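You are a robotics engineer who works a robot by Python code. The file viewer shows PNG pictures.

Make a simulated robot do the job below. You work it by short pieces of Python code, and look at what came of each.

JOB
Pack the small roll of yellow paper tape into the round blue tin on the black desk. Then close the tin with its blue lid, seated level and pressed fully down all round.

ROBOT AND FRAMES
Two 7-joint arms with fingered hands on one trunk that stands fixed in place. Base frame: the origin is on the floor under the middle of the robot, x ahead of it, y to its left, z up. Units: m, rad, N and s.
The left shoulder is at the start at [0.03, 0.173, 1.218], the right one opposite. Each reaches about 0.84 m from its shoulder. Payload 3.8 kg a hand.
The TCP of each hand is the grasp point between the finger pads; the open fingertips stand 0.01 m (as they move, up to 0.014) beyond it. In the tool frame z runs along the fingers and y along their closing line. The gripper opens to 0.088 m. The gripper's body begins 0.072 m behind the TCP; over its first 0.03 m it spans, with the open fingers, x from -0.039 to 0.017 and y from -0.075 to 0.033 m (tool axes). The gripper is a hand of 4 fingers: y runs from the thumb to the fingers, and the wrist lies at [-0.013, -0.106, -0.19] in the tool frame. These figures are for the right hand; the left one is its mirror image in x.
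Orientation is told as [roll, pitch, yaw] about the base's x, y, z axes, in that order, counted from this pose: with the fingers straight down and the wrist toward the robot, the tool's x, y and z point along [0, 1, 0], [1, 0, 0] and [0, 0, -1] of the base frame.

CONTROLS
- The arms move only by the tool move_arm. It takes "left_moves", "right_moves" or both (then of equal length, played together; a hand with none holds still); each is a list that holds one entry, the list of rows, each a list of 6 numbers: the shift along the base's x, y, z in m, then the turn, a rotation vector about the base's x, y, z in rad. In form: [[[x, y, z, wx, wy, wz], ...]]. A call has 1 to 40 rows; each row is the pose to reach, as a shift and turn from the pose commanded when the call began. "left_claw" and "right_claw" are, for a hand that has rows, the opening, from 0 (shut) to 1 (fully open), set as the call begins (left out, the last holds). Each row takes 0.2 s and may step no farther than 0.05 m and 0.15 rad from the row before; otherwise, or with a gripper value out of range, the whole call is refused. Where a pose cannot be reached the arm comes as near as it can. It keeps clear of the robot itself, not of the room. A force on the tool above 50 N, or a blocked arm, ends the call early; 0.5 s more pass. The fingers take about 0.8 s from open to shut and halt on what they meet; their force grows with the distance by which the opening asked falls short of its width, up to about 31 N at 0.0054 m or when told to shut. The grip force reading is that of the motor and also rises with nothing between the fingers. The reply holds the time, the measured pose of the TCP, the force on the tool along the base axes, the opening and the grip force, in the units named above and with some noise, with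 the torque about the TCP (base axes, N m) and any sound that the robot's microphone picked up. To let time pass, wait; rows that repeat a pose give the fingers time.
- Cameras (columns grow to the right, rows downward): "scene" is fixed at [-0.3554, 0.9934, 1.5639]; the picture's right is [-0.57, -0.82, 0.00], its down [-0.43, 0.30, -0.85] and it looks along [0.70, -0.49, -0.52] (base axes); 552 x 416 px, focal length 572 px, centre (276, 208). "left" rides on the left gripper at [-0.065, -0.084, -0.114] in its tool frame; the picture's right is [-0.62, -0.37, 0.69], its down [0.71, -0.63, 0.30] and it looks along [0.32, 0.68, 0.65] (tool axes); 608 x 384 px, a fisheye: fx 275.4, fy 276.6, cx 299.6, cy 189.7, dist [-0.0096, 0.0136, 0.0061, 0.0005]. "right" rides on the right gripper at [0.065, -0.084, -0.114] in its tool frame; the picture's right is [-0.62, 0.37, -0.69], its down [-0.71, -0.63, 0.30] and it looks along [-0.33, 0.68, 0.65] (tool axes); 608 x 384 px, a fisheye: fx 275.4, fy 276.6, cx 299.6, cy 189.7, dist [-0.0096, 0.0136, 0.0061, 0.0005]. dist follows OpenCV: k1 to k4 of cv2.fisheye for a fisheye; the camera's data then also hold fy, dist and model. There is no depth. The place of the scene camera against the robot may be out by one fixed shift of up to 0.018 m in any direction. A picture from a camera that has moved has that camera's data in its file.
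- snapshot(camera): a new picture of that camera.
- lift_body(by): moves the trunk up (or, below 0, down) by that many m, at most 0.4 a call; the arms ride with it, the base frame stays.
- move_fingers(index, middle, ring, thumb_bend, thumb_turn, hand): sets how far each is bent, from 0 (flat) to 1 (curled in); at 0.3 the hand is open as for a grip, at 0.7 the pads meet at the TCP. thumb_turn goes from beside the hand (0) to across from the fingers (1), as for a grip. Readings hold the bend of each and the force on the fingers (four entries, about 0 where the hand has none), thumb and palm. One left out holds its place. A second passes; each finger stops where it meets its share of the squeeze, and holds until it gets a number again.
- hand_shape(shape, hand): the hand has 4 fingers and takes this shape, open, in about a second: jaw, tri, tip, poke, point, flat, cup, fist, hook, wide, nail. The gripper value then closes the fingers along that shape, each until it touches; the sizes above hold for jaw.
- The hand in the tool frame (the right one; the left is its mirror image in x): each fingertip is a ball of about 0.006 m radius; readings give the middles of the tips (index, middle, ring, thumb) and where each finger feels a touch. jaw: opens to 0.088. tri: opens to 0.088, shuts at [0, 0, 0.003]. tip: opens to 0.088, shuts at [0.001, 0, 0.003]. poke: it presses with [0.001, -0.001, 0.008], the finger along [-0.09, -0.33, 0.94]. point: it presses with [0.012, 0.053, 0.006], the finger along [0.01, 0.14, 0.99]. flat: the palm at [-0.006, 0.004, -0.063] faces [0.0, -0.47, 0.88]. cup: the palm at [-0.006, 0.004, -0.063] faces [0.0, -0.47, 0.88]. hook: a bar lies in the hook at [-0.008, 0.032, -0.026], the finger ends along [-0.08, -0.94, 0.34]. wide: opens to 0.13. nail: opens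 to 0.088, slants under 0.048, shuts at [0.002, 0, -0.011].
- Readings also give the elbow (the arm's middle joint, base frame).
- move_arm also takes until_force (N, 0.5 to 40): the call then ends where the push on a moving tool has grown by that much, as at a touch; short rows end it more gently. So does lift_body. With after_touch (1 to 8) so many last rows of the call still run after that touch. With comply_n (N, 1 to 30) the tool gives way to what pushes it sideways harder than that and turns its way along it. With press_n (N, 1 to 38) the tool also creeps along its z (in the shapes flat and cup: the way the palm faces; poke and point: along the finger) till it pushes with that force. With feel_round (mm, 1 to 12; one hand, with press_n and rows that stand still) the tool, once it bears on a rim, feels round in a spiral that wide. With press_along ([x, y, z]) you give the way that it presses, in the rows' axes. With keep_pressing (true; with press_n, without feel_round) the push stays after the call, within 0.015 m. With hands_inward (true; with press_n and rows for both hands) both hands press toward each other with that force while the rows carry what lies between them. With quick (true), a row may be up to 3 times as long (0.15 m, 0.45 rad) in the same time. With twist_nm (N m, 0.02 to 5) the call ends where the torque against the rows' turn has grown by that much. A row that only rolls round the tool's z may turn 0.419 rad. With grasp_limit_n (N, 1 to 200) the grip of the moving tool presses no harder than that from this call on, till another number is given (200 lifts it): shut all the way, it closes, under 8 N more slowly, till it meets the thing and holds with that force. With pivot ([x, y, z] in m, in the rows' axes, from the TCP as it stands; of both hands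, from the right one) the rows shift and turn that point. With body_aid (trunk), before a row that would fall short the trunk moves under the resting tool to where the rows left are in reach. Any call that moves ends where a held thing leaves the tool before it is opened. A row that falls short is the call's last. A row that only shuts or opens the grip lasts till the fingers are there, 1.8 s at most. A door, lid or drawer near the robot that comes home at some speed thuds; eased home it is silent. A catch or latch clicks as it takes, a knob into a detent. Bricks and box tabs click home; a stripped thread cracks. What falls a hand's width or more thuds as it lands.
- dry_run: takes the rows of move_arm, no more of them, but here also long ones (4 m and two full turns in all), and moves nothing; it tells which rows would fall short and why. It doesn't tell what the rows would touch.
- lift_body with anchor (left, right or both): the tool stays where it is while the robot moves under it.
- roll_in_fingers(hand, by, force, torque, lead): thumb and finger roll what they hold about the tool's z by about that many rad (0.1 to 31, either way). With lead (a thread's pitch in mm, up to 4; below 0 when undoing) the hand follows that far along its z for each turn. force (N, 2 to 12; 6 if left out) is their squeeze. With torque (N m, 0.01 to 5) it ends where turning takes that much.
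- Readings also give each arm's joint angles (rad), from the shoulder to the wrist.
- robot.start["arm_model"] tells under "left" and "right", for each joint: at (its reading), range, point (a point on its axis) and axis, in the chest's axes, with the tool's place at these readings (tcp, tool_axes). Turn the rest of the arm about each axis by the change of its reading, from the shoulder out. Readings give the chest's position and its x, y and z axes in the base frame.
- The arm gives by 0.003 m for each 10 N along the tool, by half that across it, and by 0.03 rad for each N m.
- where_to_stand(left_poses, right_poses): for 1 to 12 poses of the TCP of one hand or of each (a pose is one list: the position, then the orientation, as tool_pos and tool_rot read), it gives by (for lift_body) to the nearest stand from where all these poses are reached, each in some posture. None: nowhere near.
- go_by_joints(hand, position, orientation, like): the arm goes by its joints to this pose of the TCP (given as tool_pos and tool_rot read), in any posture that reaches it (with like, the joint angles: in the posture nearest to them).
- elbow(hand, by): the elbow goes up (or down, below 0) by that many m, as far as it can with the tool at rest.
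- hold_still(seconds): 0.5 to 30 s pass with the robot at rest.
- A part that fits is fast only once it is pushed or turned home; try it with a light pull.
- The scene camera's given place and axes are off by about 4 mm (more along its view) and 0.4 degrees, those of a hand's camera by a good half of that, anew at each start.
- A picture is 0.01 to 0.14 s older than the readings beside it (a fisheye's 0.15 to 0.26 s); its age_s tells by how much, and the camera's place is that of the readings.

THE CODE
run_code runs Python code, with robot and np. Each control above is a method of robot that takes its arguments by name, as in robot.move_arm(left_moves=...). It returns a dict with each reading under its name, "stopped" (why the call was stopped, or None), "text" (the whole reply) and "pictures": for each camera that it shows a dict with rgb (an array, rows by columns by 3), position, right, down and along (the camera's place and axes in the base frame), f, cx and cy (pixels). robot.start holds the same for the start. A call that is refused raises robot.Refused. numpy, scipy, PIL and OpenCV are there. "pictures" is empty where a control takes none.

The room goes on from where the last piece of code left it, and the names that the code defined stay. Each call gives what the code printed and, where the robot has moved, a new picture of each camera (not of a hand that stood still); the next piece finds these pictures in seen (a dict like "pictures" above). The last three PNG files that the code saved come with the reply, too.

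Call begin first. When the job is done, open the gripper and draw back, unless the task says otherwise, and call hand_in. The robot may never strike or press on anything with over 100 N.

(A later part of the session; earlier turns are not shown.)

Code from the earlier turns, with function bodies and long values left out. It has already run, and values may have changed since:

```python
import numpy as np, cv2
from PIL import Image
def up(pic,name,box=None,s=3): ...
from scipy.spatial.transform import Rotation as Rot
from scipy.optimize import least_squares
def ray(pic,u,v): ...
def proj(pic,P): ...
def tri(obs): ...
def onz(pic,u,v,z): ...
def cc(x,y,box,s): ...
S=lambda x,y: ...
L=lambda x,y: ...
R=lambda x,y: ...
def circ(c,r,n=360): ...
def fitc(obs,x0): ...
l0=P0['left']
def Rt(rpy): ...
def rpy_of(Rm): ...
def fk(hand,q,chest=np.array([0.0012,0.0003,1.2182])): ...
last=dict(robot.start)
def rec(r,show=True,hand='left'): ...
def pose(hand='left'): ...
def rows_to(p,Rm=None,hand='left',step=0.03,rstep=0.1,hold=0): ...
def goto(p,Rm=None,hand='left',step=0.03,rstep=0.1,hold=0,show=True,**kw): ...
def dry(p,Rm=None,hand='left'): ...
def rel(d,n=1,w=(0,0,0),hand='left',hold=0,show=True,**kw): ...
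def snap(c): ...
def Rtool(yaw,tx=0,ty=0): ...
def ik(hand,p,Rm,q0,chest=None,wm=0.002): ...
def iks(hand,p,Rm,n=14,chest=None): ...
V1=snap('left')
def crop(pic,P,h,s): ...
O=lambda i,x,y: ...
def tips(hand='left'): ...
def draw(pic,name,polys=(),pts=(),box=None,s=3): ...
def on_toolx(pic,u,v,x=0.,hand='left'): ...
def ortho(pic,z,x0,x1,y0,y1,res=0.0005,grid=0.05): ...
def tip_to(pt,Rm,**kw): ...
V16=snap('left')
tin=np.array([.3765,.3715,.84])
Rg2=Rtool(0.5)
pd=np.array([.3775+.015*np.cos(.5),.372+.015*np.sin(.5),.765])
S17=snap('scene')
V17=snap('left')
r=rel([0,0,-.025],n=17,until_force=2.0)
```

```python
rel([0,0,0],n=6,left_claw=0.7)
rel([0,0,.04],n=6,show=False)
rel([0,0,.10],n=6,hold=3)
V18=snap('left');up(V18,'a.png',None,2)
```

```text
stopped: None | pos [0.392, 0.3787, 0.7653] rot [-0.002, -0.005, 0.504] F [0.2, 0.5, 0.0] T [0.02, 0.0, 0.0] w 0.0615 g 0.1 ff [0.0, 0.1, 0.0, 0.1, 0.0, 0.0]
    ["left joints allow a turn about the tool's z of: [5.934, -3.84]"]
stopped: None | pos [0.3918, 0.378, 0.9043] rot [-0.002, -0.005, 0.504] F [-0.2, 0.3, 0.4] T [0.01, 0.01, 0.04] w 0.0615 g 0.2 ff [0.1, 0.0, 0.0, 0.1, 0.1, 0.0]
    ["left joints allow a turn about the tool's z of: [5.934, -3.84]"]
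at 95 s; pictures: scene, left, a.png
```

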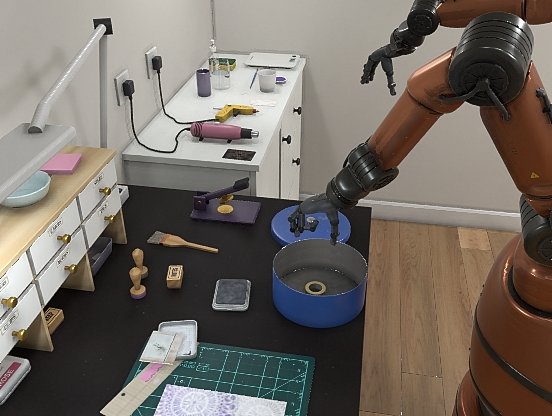

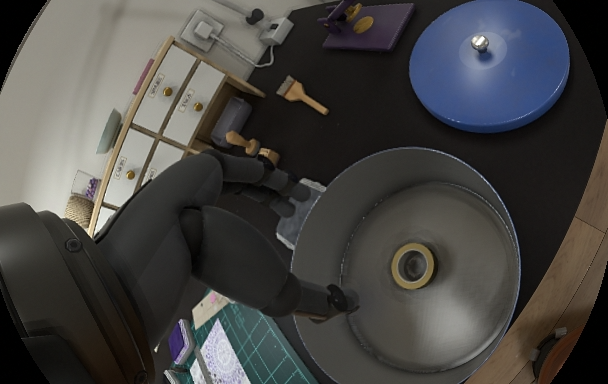

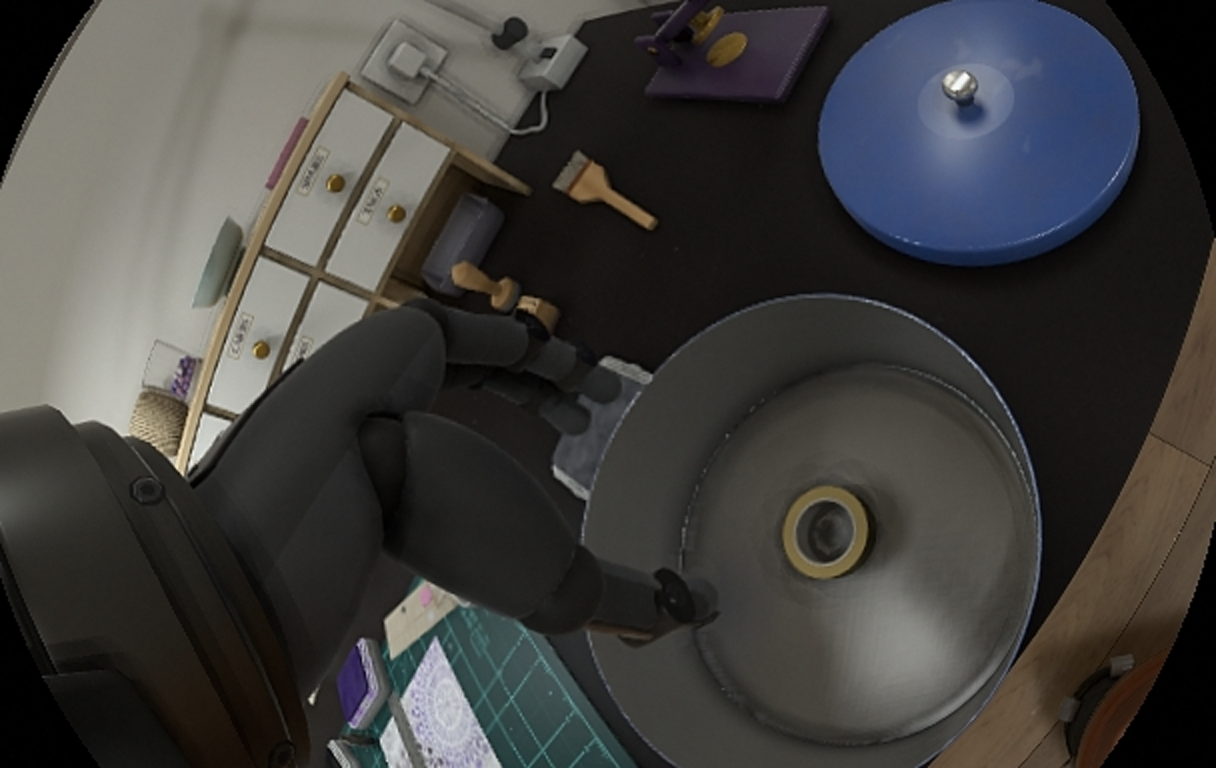

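```python
views=[V16,V18]
for p,yaw in (([.36,.44,.95],0.0),([.42,.40,.93],-0.4),([.52,.33,.90],-0.3),([.56,.30,.86],0.2),([.56,.24,.86],0.8)):
    rr=robot.dry_run(left_moves=[rows_to(p,Rtool(yaw),'left',0.04,0.14)])
    print(rr['text'].split('\n')[0])
    goto(p,Rtool(yaw),step=0.02,rstep=0.08,hold=4,show=False);views.append(snap('left'));print(last['left_tool_pos'],last['left_joint angles'],last['stopped'])
Image.fromarray(np.vstack([np.hstack([views[2]['rgb'],views[3]['rgb']]),np.hstack([views[4]['rgb'],views[5]['rgb']])]).astype(np.uint8)).save('a.png')
kn=np.array([.596,.226,.778])
ims=[crop(v,kn,30,8)[0] for v in views[3:7]]
Image.fromarray(np.vstack([np.hstack(ims[:2]),np.hstack(ims[2:])])).save('b.png')
```

```text
every row is in reach
[0.3589, 0.44, 0.9522] [1.304, 0.084, 0.52, 2.115, -2.485, -0.332, 1.662] None
every row is in reach
[0.4201, 0.3994, 0.9291] [0.998, 0.288, 0.374, 1.925, -2.693, -0.478, 1.625] None
every row is in reach
[0.5209, 0.3311, 0.8999] [0.354, 0.489, -0.091, 1.789, -2.512, -0.314, 1.756] None
every row is in reach
[0.5593, 0.3005, 0.8597] [-0.014, 0.66, -0.363, 1.813, -2.194, 0.066, 2.072] None
every row is in reach
[0.5597, 0.2392, 0.8596] [-0.836, 1.475, -1.468, 1.772, -1.792, -0.538, 3.019] None
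at 107 s; pictures: scene, left, a.png, b.png
```

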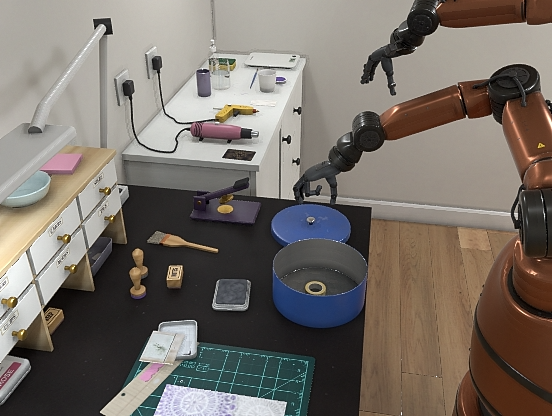

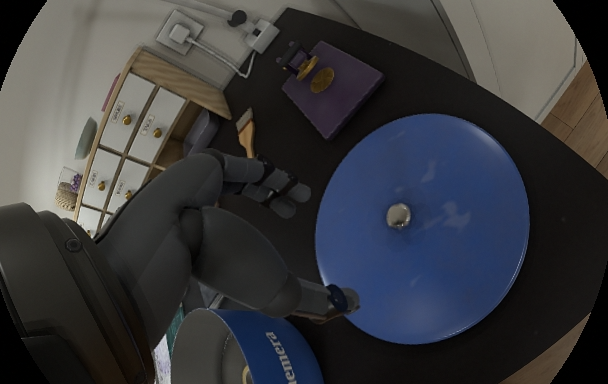

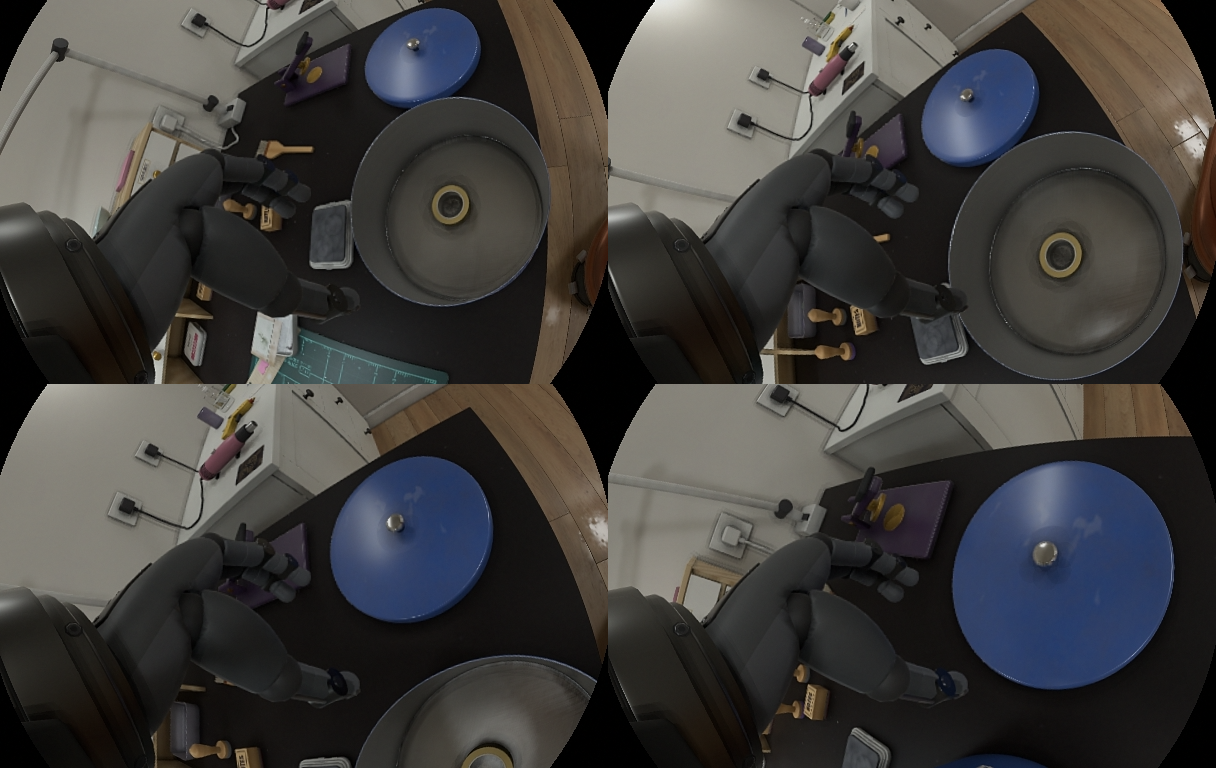

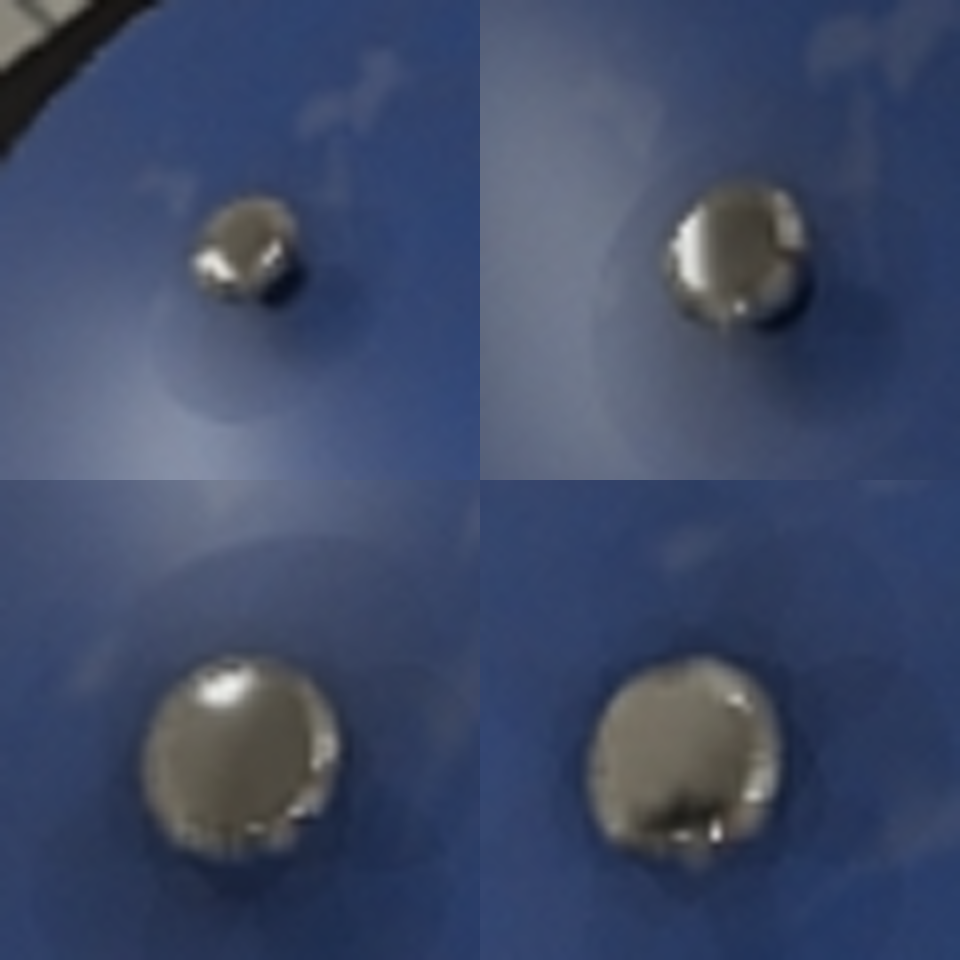

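```python
from scipy.ndimage import map_coordinates, gaussian_filter1d
def profile(pic,u,n,ts):
    im=np.asarray(pic['rgb']).astype(float)
    xy=u[None]+ts[:,None]*n[None]
    return np.stack([map_coordinates(im[...,k],[xy[:,1],xy[:,0]],order=1,mode='nearest') for k in range(3)],1)
def sil_edges(pic,c,r,W=6,n=120,kind='tin'):
    P=circ(c,r,n);U=proj(pic,P);out=[];ts=np.arange(-W-3,W+3.01,.25)
    cam=np.array(pic['position'])
    for i in range(n):
        u=U[i]
        if not(10<u[0]<598 and 10<u[1]<374) or np.hypot(u[0]-304,u[1]-192)>298: continue
        rad=(P[i]-c)/r
        facing=(cam-P[i])@rad>0
        t=U[(i+1)%n]-U[i-1];nn=np.array([t[1],-t[0]]);nn/=np.linalg.norm(nn)
        if nn@(proj(pic,P[i]+.002*rad)[0]-u)<0: nn=-nn
        if facing: continue
        pr=profile(pic,u,nn,ts)
        s=pr[:,2]
        o=pr[-8:].mean(0);ii=pr[:8].mean(0)
        if o.max()>42 or pr[-8:].std(0).max()>4: continue
        if kind=='lid' and ii[2]-ii[0]<25: continue
        if kind=='tin' and (ii[2]-o[2]<18 or abs(ii[2]-ii[0])>14): continue
        g=-gaussian_filter1d(s,2,order=1);g[:10]=0;g[-10:]=0;k=int(np.argmax(g))
        if k<=10 or k>=len(ts)-11: continue
        dk=.5*(g[k-1]-g[k+1])/(g[k-1]-2*g[k]+g[k+1])
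        out.append(u+(ts[k]+.25*dk)*nn)
    return np.array(out).reshape(-1,2)
allv=[l0,V1,V17]+views
lidc=np.array([.596,.226,.764])
TE=[sil_edges(v,np.array([.3775,.372,.84]),.0962) for v in allv]
LE=[sil_edges(v,lidc,.098,W=8,kind='lid') for v in allv]
print([len(e) for e in TE],[len(e) for e in LE])
ims=[]
for v,a,b in list(zip(allv,TE,LE))[2:10]:
    im=np.asarray(v['rgb']).astype(np.uint8).copy()
    for u in np.r_[a,b]: cv2.circle(im,(int(round(u[0])),int(round(u[1]))),1,(255,0,0),-1)
    ims.append(im[:,270:])
Image.fromarray(np.vstack([np.hstack(ims[:4]),np.hstack(ims[4:])])).save('a.png')
```

```text
[53, 76, 11, 77, 55, 62, 64, 35, 0, 2] [47, 13, 6, 59, 34, 43, 50, 73, 101, 100]
at 107 s; pictures: a.png
```

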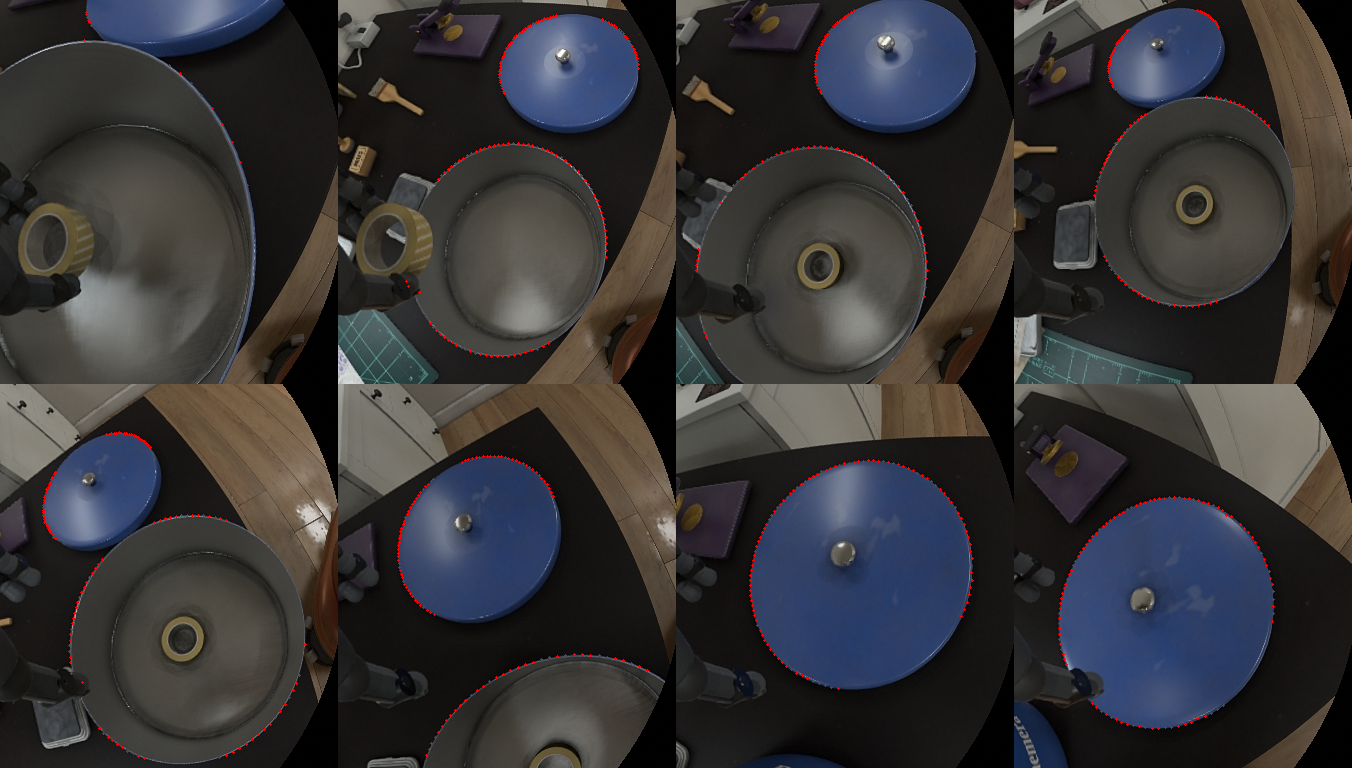

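```python
def corr(pic,x):
    M=np.c_[pic['right'],pic['down'],pic['along']];M2=M@Rot.from_rotvec(x[3:6]).as_matrix()
    q=dict(pic);q['position']=np.array(pic['position'])+M@x[:3];q['right'],q['down'],q['along']=M2.T;return q
def rays(pic,U):
    U=np.atleast_2d(U)
    if pic.get('model')=='fisheye':
        xd=(U[:,0]-pic['cx'])/pic['f'];yd=(U[:,1]-pic['cy'])/pic['fy'];td=np.hypot(xd,yd);k=pic['dist'];t=td.copy()
        for _ in range(6): t-=(t*(1+k[0]*t**2+k[1]*t**4+k[2]*t**6+k[3]*t**8)-td)/(1+3*k[0]*t**2+5*k[1]*t**4+7*k[2]*t**6+9*k[3]*t**8)
        d=np.c_[np.sin(t)*xd/td,np.sin(t)*yd/td,np.cos(t)]
    else:
        d=np.c_[(U[:,0]-pic['cx'])/pic['f'],(U[:,1]-pic['cy'])/pic['f'],np.ones(len(U))];d/=np.linalg.norm(d,axis=1)[:,None]
    return np.array(pic['position']),d@np.array([pic['right'],pic['down'],pic['along']])
def cres(pic,U,c,r,nrm=np.array([0,0,1.])):
    if len(U)==0: return np.zeros(0)
    o,D=rays(pic,U);t=((c-o)@nrm)/(D@nrm);P=o+D*t[:,None];v=P-c;rr=np.linalg.norm(v,axis=1);rad=v/rr[:,None]
    tan=np.cross(nrm,rad);m=np.cross(tan,D);m/=np.linalg.norm(m,axis=1)[:,None]
    return (rr-r)*np.abs((rad*m).sum(1))/t*pic['f']
kobs=[]
for v,(x,y) in zip(views[3:7],[(245,248),(736-480,254),(243,756-480),(685-480,757-480)]):
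    b=crop(v,kn,30,8)[1];kobs.append((v,)+cc(x,y,b,8))
kobs+=[(V16,989/2-.25,110/2-.25),(V18,960/2-.25,86/2-.25),L(688,293)]
def fba(x,usecal=True):
    out=[]
    for i,(v,a,b) in enumerate(zip(allv,TE,LE)):
        if i==2: continue
        q=corr(v,x[:6]);out+=[cres(q,a,x[6:9],x[9]),cres(q,b,x[10:13],x[13])]
    for v,u,w in kobs: out.append(3*(proj(corr(v,x[:6]),x[14:17])[0]-[u,w]))
    out+=[x[:3]/.003*2,x[3:6]/.005*2]
    return np.concatenate(out)
x0=np.r_[np.zeros(6),.3775,.372,.84,.096,.596,.226,.764,.098,kn]
sol=least_squares(fba,x0,loss='soft_l1',f_scale=.5,x_scale=.001);X=sol.x
print('cal',X[:6],'\ntin',X[6:10],'\nlid',X[10:14],'\nknob',X[14:],'med res',np.median(abs(sol.fun)))
CAL=X[:6].copy()
for i,(v,a,b) in enumerate(zip(allv,TE,LE)):
    q=corr(v,CAL);s=''
    for e,c,r in ((a,X[6:9],X[9]),(b,X[10:13],X[13])):
        if len(e)>30:
            f=least_squares(lambda y:cres(q,e,np.r_[y[:2],c[2]],y[2]),np.r_[c[:2],r],loss='soft_l1',f_scale=.5,x_scale=.001);s+=str(f.x)+' %.2f '%np.median(abs(f.fun))
    print(i,s)
```

```text
cal [-0.0001 -0.0019  0.0006 -0.0072  0.0047 -0.0013] 
tin [0.3791 0.3726 0.8349 0.098 ] 
lid [0.5926 0.2275 0.7643 0.0997] 
knob [0.5935 0.2273 0.7788] med res 0.26798889751823946
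0 [0.379  0.3719 0.0979] 0.10 [0.592  0.2271 0.0996] 0.10 
1 [0.3787 0.372  0.0984] 0.07 
2 
3 [0.3792 0.3727 0.0979] 0.09 [0.5931 0.2278 0.0998] 0.09 
4 [0.3789 0.3718 0.0976] 0.16 [0.5922 0.227  0.0997] 0.08 
5 [0.3801 0.3732 0.098 ] 0.08 [0.5934 0.2283 0.0999] 0.08 
6 [0.3793 0.3728 0.0981] 0.17 [0.593  0.2281 0.0999] 0.14 
7 [0.3793 0.3723 0.0977] 0.06 [0.5919 0.2271 0.0997] 0.12 
8 [0.5923 0.2275 0.0996] 0.11 
9 [0.5928 0.2279 0.1   ] 0.13
at 107 s; pictures: none, as the robot has not moved
```

```python
TIN=X[6:9].copy();RT=X[9];LID=X[10:13].copy();RL=X[13];KN=X[14:17].copy()
r=rec(robot.lift_body(by=0.14));print(r['chest position'],r['right_tool_pos'],r['left_joint angles'])
print('lid hover');a=iks('left',[.593,.2275,.9],Rtool(0.2),n=12)
print('lid');a=iks('left',[.593,.2275,.777],Rtool(0.2),n=12)
print('tin');a=iks('left',[.379,.3725,.85],Rtool(0.2),n=12)
```

```text
stopped: None | pos [0.559, 0.2391, 0.9992] rot [0.004, 0.005, 0.8] F [-0.4, 1.0, 0.6] T [-0.02, 0.0, 0.0] w 0.0615 g 0.1 ff [0.1, 0.1, 0.0, 0.1, 0.0, 0.0]
[-0.0, -0.0002, 1.1935] [0.6136, 0.0166, 1.2192] [-0.836, 1.478, -1.471, 1.772, -1.787, -0.541, 3.014]
lid hover
   [ 0.25  0.96  0.1   1.66  0.98 -0.41 -1.21] 0.0 [0.306 0.288 1.319]
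   [-0.14  1.01 -0.44  1.66  0.28 -0.17 -0.18] 0.0 [0.319 0.198 1.338]
   [ 0.53  1.03  0.5   1.66 -2.13  0.63  1.64] 0.0 [0.291 0.345 1.279]
   [-0.02  0.97 -0.26  1.66  0.7  -0.23 -0.71] 0.0 [0.316 0.229 1.336]
   [-0.51  1.34 -1.06  1.66  2.14  0.45 -1.56] 0.0 [0.322 0.072 1.292]
lid
   [ 0.22  1.28 -0.05  1.44  0.57 -0.38 -0.75] 0.0 [0.34  0.262 1.225]
tin
   [ 0.3   0.86 -0.53  2.2  -0.5  -0.75  0.12] 0.0 [0.277 0.326 1.337]
   [-1.57 -1.13 -2.18  2.2   0.5  -0.74 -1.75] 0.0 [0.058 0.496 1.202]
   [ 0.69  0.77 -0.08  2.2  -0.28 -0.62 -0.35] 0.0 [0.22  0.395 1.333]
   [-1.51 -1.22 -2.09  2.2  -2.59  0.8   1.24] 0.0 [0.041 0.497 1.175]
at 109 s; pictures: scene, right, left
```

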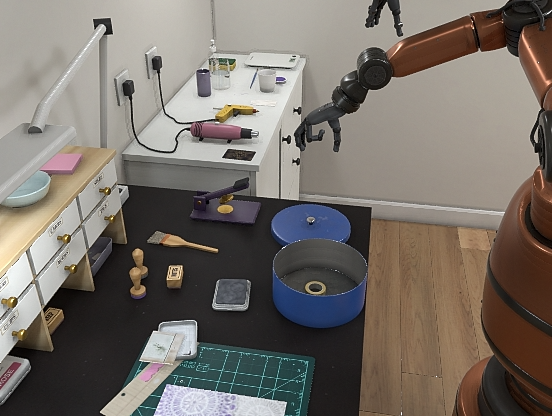

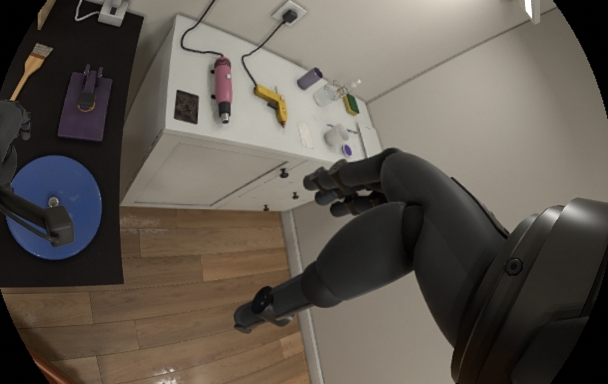

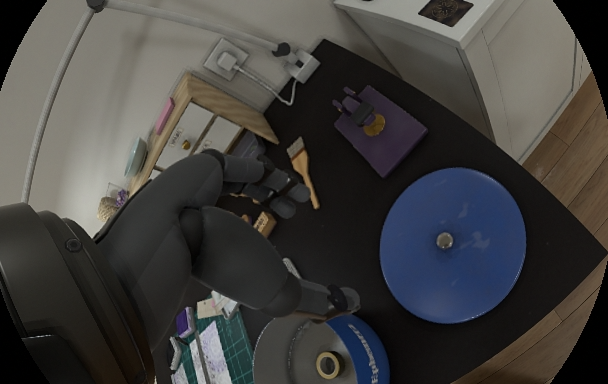

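```python
pt=np.array([.56,.27,.99]);Rl=Rtool(0.2)
best=None
for qs in ([.3,.8,.1,1.66,.9,-.4,-1.1],):
    qt,e,pts=ik('left',pt,Rl,np.array(qs),wm=0.0002);print(qt,e)
q0=np.array(last['left_joint angles']);zs=[]
for s in np.linspace(0,1,9):
    a,b,pts=fk('left',q0+(qt-q0)*s,np.array(last['chest position']));cam=a+b@np.array([-.065,-.084,-.114]);zs.append(min(a[2],cam[2]));print(round(s,2),a,'cam',cam,'elb',pts[3])
if min(zs)>.93:
    r=rec(robot.go_by_joints(hand='left',position=list(map(float,pt)),orientation=[0,0,0.2],like=list(map(float,qt))));print(r['left_joint angles'])
```

```text
[ 0.0986  0.6633 -0.1382  1.8359  1.1605 -0.2143 -1.3202] 9.973833001907524e-07
0.0 [0.5592 0.2385 0.9981] cam [0.5477 0.1331 1.1124] elb [ 0.2711 -0.0196  1.2923]
0.12 [0.5663 0.2298 0.9583] cam [0.5351 0.1418 1.083 ] elb [0.2914 0.0187 1.3069]
0.25 [0.5762 0.2294 0.9379] cam [0.5254 0.151  1.0626] elb [0.3054 0.059  1.3207]
0.38 [0.5844 0.2392 0.9297] cam [0.5199 0.1608 1.0479] elb [0.3129 0.1003 1.334 ]
0.5 [0.5866 0.255  0.9284] cam [0.5172 0.1704 1.0394] elb [0.3136 0.1413 1.3471]
0.62 [0.5817 0.2701 0.932 ] cam [0.5145 0.1789 1.039 ] elb [0.3078 0.1809 1.3604]
0.75 [0.5726 0.2783 0.9414] cam [0.5094 0.1848 1.0488] elb [0.2955 0.2177 1.3741]
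0.88 [0.5641 0.2776 0.9598] cam [0.5014 0.1878 1.0707] elb [0.2774 0.2505 1.3882]
1.0 [0.56 0.27 0.99] cam [0.4906 0.1896 1.104 ] elb [0.2542 0.2782 1.4029]
at 109 s; pictures: none, as the robot has not moved
```

```python
try:
    r=rec(robot.go_by_joints(hand='left',position=[.56,.27,.97],orientation=[0,0,0.2],like=list(map(float,qt))));print(r['left_joint angles'])
    dry([KN[0],KN[1],.78],Rl)
    goto([KN[0],KN[1],.86],Rl,step=0.02,left_claw=0.45,hold=2)
    goto([KN[0],KN[1],.812],Rl,step=0.008,hold=4);print(last['left_joint angles'],last['left_fingertips'])
    V20=corr(snap('left'),CAL)
    draw(V20,'a.png',[circ(KN,.009,24),circ(LID,RL,150)],[tips()],(230,40,600,384),3)
    draw(V20,'b.png',[],[],(320,200,420,290),10)
except robot.Refused as e: print('refused',e)
```

```text
stopped: None | pos [0.5603, 0.2708, 0.9701] rot [0.002, -0.004, 0.201] F [-0.1, 0.1, 0.3] T [-0.01, 0.0, 0.0] w 0.0615 g 0.1 ff [0.0, 0.0, 0.1, 0.0, 0.1, 0.0]
[0.204, 0.707, -0.021, 1.836, 1.019, -0.284, -1.229]
every row is in reach
left fingertips at the last pose, as now bent (base frame): [[0.63, 0.226, 0.777], [0.628, 0.242, 0.777], [0.583, 0.246, 0.827], [0.556, 0.22, 0.777]]
stopped: None | pos [0.5928, 0.2279, 0.8598] rot [-0.004, 0.006, 0.199] F [0.6, 0.0, -0.1] T [-0.03, 0.0, -0.02] w 0.0388 g 0.1 ff [0.0, 0.0, 0.1, 0.1, 0.0, 0.0]
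    ["left joints allow a turn about the tool's z of: [1.745, -1.745]"]
stopped: None | pos [0.5944, 0.2259, 0.8117] rot [0.005, 0.0, 0.199] F [-0.6, -0.6, 0.0] T [-0.01, 0.01, 0.01] w 0.0388 g 0.1 ff [0.0, 0.0, 0.1, 0.1, 0.0, 0.0]
    ["left joints allow a turn about the tool's z of: [1.571, -1.571]"]
[0.312, 1.194, 0.117, 1.517, 0.733, -0.452, -1.035] [[-0.0063, 0.0251, 0.0049], [0.0085, 0.0254, 0.0029], [0.0214, -0.0064, -0.0462], [0.0, -0.0259, 0.0027]]
at 118 s; pictures: scene, left, a.png, b.png
```

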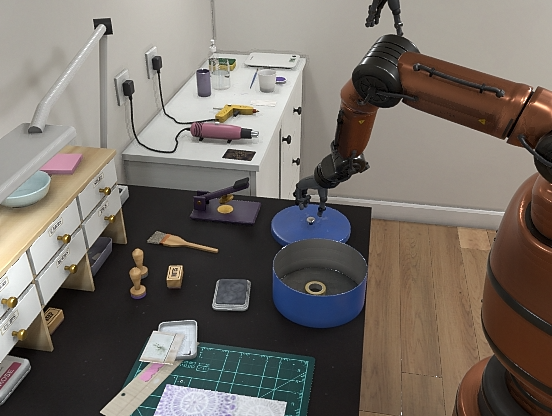

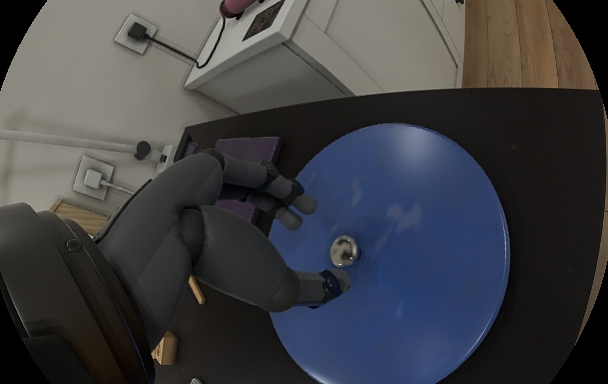

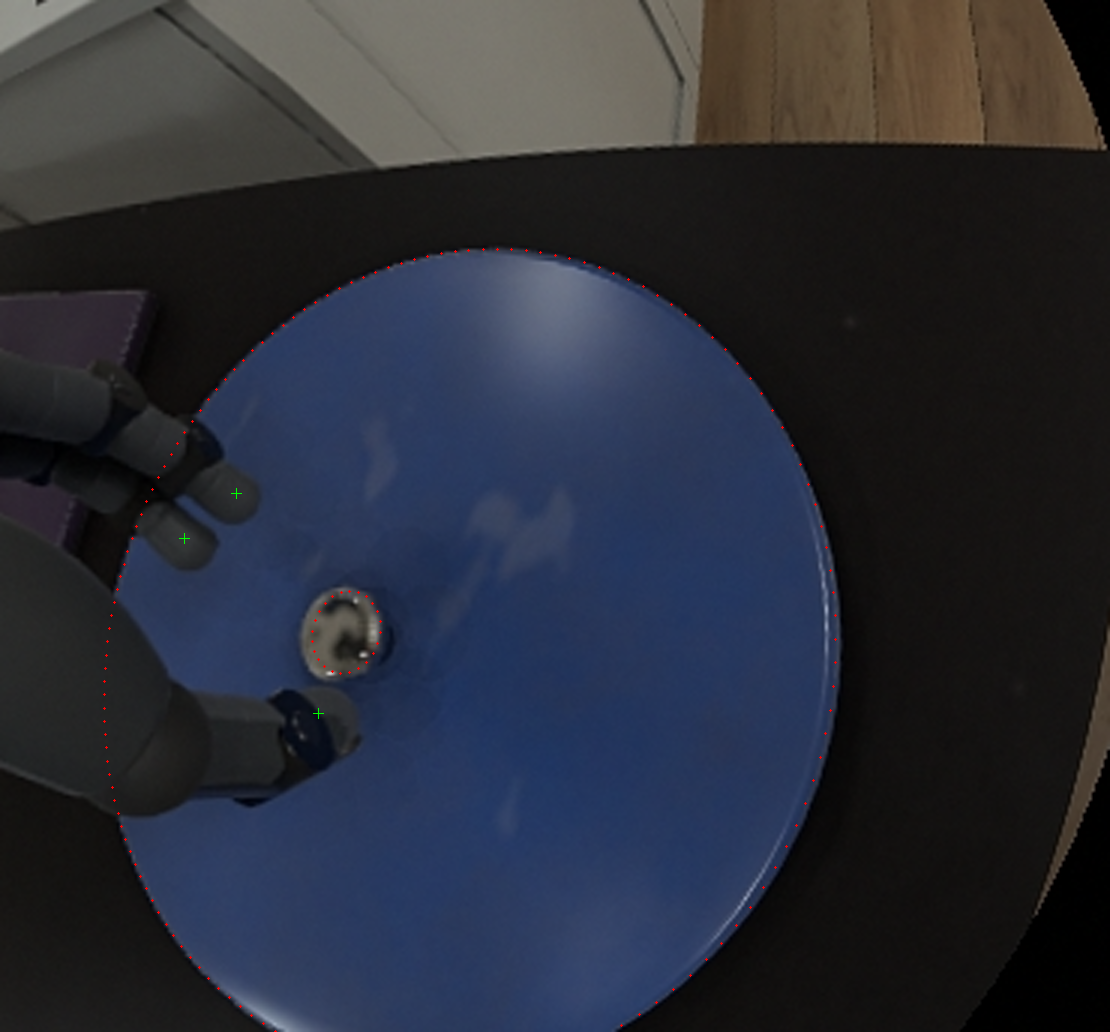

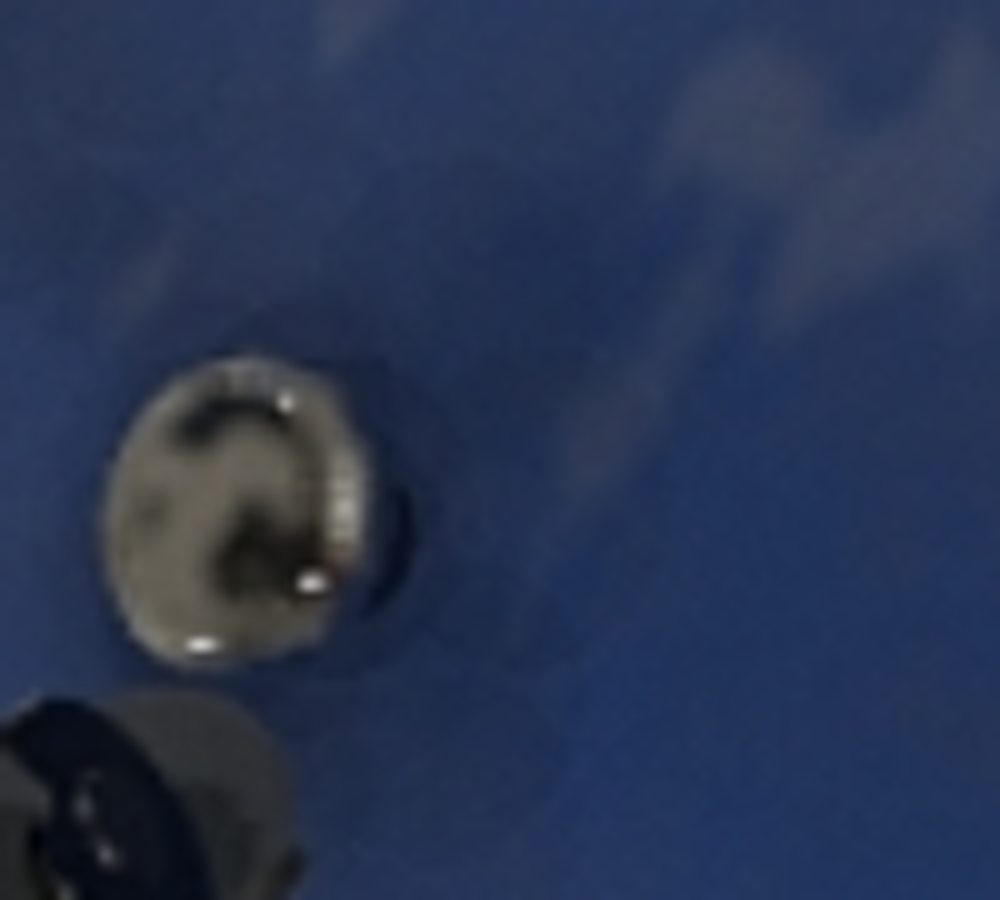

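```python
goto([.5930,.2275,.79],Rl,step=0.004,hold=2,until_force=3)
r=rel([0,0,-.02],n=14,until_force=2.0);print(tips(),r['left_fingertips'])
V21=corr(snap('left'),CAL);draw(V21,'a.png',[],[tips()],(250,170,390,310),7)
```

```text
stopped: None | pos [0.5933, 0.228, 0.7893] rot [0.005, 0.0, 0.199] F [0.1, 0.2, -0.1] T [-0.04, 0.01, -0.01] w 0.0388 g 0.1 ff [0.0, 0.0, 0.1, 0.0, 0.0, 0.0]
    ["left joints allow a turn about the tool's z of: [1.571, -1.571]"]
stopped: stopped in row 10 (left hand): the force on the tool changed by as much as was asked; the commanded pose now lies on the row's line, as far along as the tool got | pos [0.5932, 0.2279, 0.779] rot [0.003, -0.001, 0.199] F [0.3, 0.4, 1.9] T [-0.02, 0.03, -0.02] w 0.0388 g 0.1 ff [0.3, 0.1, 0.1, 0.0, 1.1, 0.0]
    ["left joints allow a turn about the tool's z of: [1.571, -1.571]", "stopped in row 10 (left hand): the force on the tool changed by as much as was asked; the commanded pose now lies on the row's line, as far along as the tool got"]
[[0.6191 0.2254 0.7758]
 [0.6164 0.2413 0.7762]
 [0.5827 0.2475 0.8253]
 [0.5678 0.2228 0.7763]] [[-0.0076, 0.0249, 0.0032], [0.0085, 0.0254, 0.0029], [0.0214, -0.0064, -0.0462], [0.0, -0.0259, 0.0027]]
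at 122 s; pictures: scene, left, a.png
```

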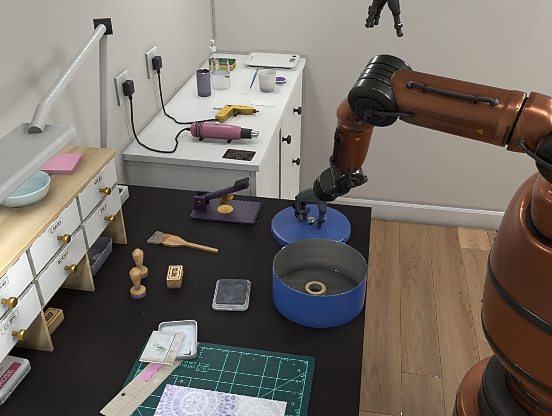

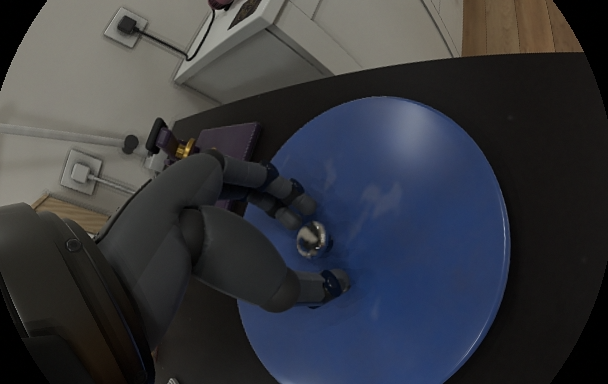

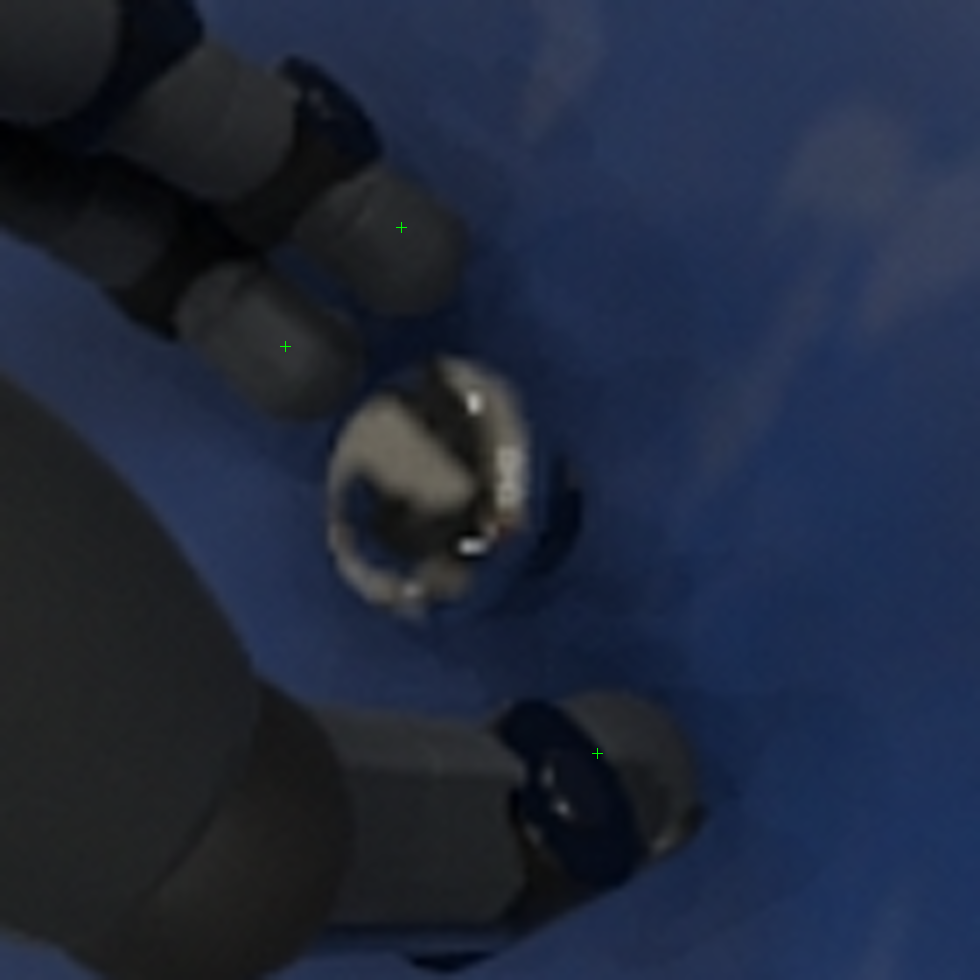

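```python
rel([0,0,.0008],n=2,show=False)
r=rel([0,0,0],n=8,left_claw=0.0,grasp_limit_n=12);print(tips(),r['left_fingertips'])
r=rec(robot.hold_still(seconds=1.0))
V22=corr(snap('left'),CAL);draw(V22,'a.png',[],[tips()],(250,170,390,310),7)
```

```text
stopped: None | pos [0.593, 0.2276, 0.7788] rot [-0.001, -0.003, 0.2] F [0.4, 0.2, 0.2] T [0.01, -0.02, -0.03] w 0.0101 g 11.8 ff [10.3, 2.9, 0.1, 0.2, 12.5, 0.0]
    ["left joints allow a turn about the tool's z of: [1.571, -1.571]"]
[[0.6042 0.2214 0.7756]
 [0.6008 0.2361 0.7758]
 [0.5849 0.2479 0.8338]
 [0.5798 0.2246 0.7769]] [[-0.0083, 0.0097, 0.0032], [0.0068, 0.0093, 0.003], [0.0214, -0.0037, -0.055], [-0.0003, -0.0135, 0.0019]]
stopped: None | pos [0.593, 0.2276, 0.7788] rot [-0.001, -0.003, 0.201] F [-0.6, -0.3, 0.2] T [0.01, 0.0, 0.01] w 0.0101 g 12.5 ff [10.5, 2.9, 0.1, 0.0, 12.4, 0.0]
at 127 s; pictures: scene, left, a.png
```

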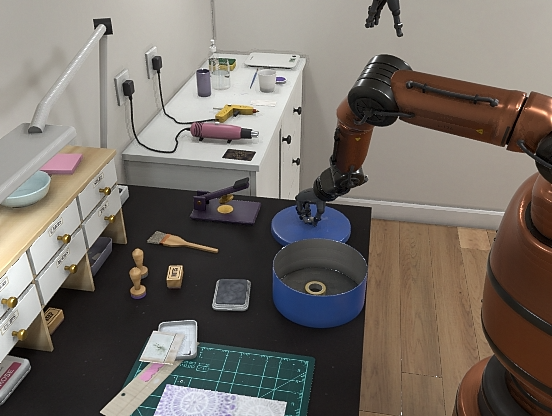

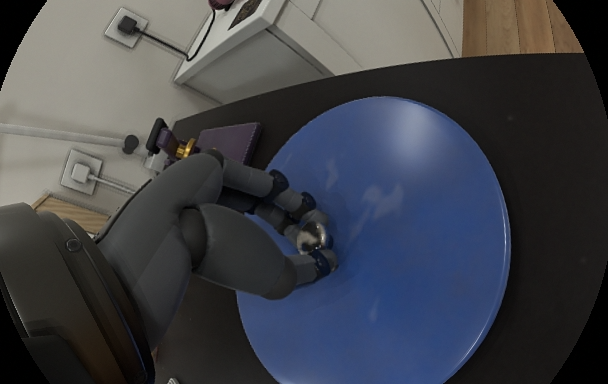

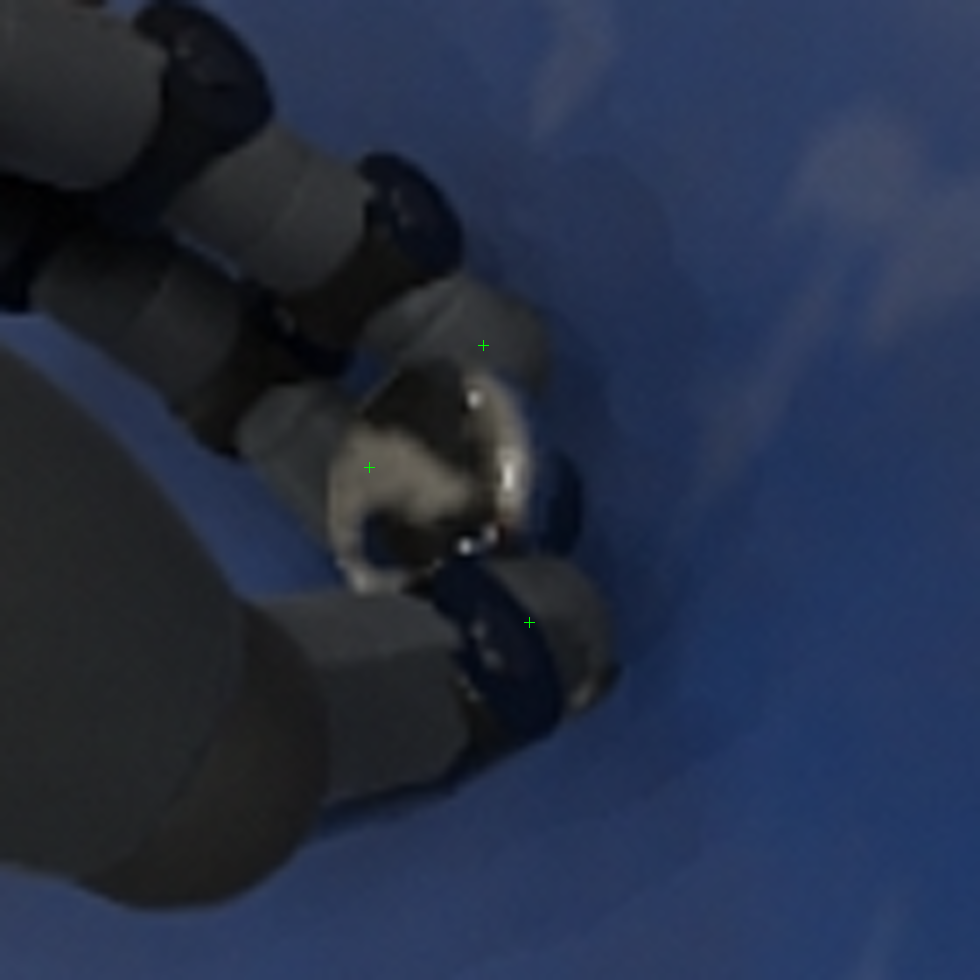

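```python
p22,R22=pose()
lid_in_tool=R22.T@(LID-p22)
def lid_edges(pic,c,r,W=7,n=180):
    P=circ(c,r,n);U=proj(pic,P);out=[];ts=np.arange(-W-3,W+3.01,.25)
    for i in range(n):
        u=U[i]
        if not(10<u[0]<598 and 8<u[1]<376): continue
        rad=(P[i]-c)/r
        t=U[(i+1)%n]-U[i-1];nn=np.array([t[1],-t[0]]);nn/=np.linalg.norm(nn)
        if nn@(proj(pic,P[i]+.002*rad)[0]-u)<0: nn=-nn
        pr=profile(pic,u,nn,ts);s=pr[:,2]-pr[:,0]
        if s[:8].mean()<25 or s[-8:].mean()>10: continue
        g=-gaussian_filter1d(s,2,order=1);g[:10]=0;g[-10:]=0;k=int(np.argmax(g))
        if k<=10 or k>=len(ts)-11: continue
        dk=.5*(g[k-1]-g[k+1])/(g[k-1]-2*g[k]+g[k+1])
        out.append(u+(ts[k]+.25*dk)*nn)
    return np.array(out).reshape(-1,2)
def lidfit(pic,c0,r=None,W=7,tilt=True):
    r=RL if r is None else r
    e=lid_edges(pic,np.array(c0),r,W)
    def f(x):
        n=np.array([x[3],x[4],1.]);n/=np.linalg.norm(n)
        return np.r_[cres(pic,e,x[:3],r,n),x[3:5]*(1 if tilt else 1e4)]
    s=least_squares(f,np.r_[c0,0,0],loss='soft_l1',f_scale=.5,x_scale=[.001]*3+[.01]*2)
    print('lid n=%d'%len(e),s.x,'res %.2f'%np.median(abs(s.fun)));return s.x,e
xa,e22=lidfit(V22,LID);lidfit(V21,LID);lidfit(V20,LID)
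rel([0,0,.015],n=8,hold=4);print(last['left_fingertips'])
p,Rm=pose();V23=corr(snap('left'),CAL);xb,e23=lidfit(V23,p+Rm@lid_in_tool)
print('in tool before',R22.T@(xa[:3]-p22),'after',Rm.T@(xb[:3]-p))
S23=snap('scene');up(S23,'b.png',(250,160,390,280),7)
im=np.asarray(V23['rgb']).astype(np.uint8);im=cv2.resize(im,None,fx=3,fy=3,interpolation=cv2.INTER_CUBIC)
for u in e22: cv2.circle(im,(int(u[0]*3+1.5),int(u[1]*3+1.5)),1,(255,0,0),-1)
Image.fromarray(im[200:,650:1700]).save('a.png')
```

```text
lid n=111 [ 0.5916  0.2267  0.7648 -0.0036 -0.0021] res 0.11
lid n=111 [ 0.5917  0.2271  0.7644 -0.007  -0.0009] res 0.12
lid n=117 [ 0.592   0.2274  0.7641 -0.0059 -0.0036] res 0.10
stopped: None | pos [0.5932, 0.2276, 0.7945] rot [-0.001, -0.001, 0.2] F [-0.4, -0.9, -1.1] T [0.0, -0.02, 0.02] w 0.0101 g 12.2 ff [11.9, 3.3, 0.1, 0.1, 13.3, 0.0]
    ["left joints allow a turn about the tool's z of: [1.571, -1.571]"]
[[-0.0069, 0.0109, 0.0033], [0.0068, 0.0093, 0.003], [0.0214, -0.0037, -0.055], [-0.0003, -0.0135, 0.0019]]
lid n=111 [ 0.5921  0.2283  0.7802  0.0071 -0.0319] res 0.09
in tool before [-0.0006 -0.0016  0.014 ] after [ 0.0009 -0.0009  0.0143]
at 130 s; pictures: scene, left, b.png, a.png
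```

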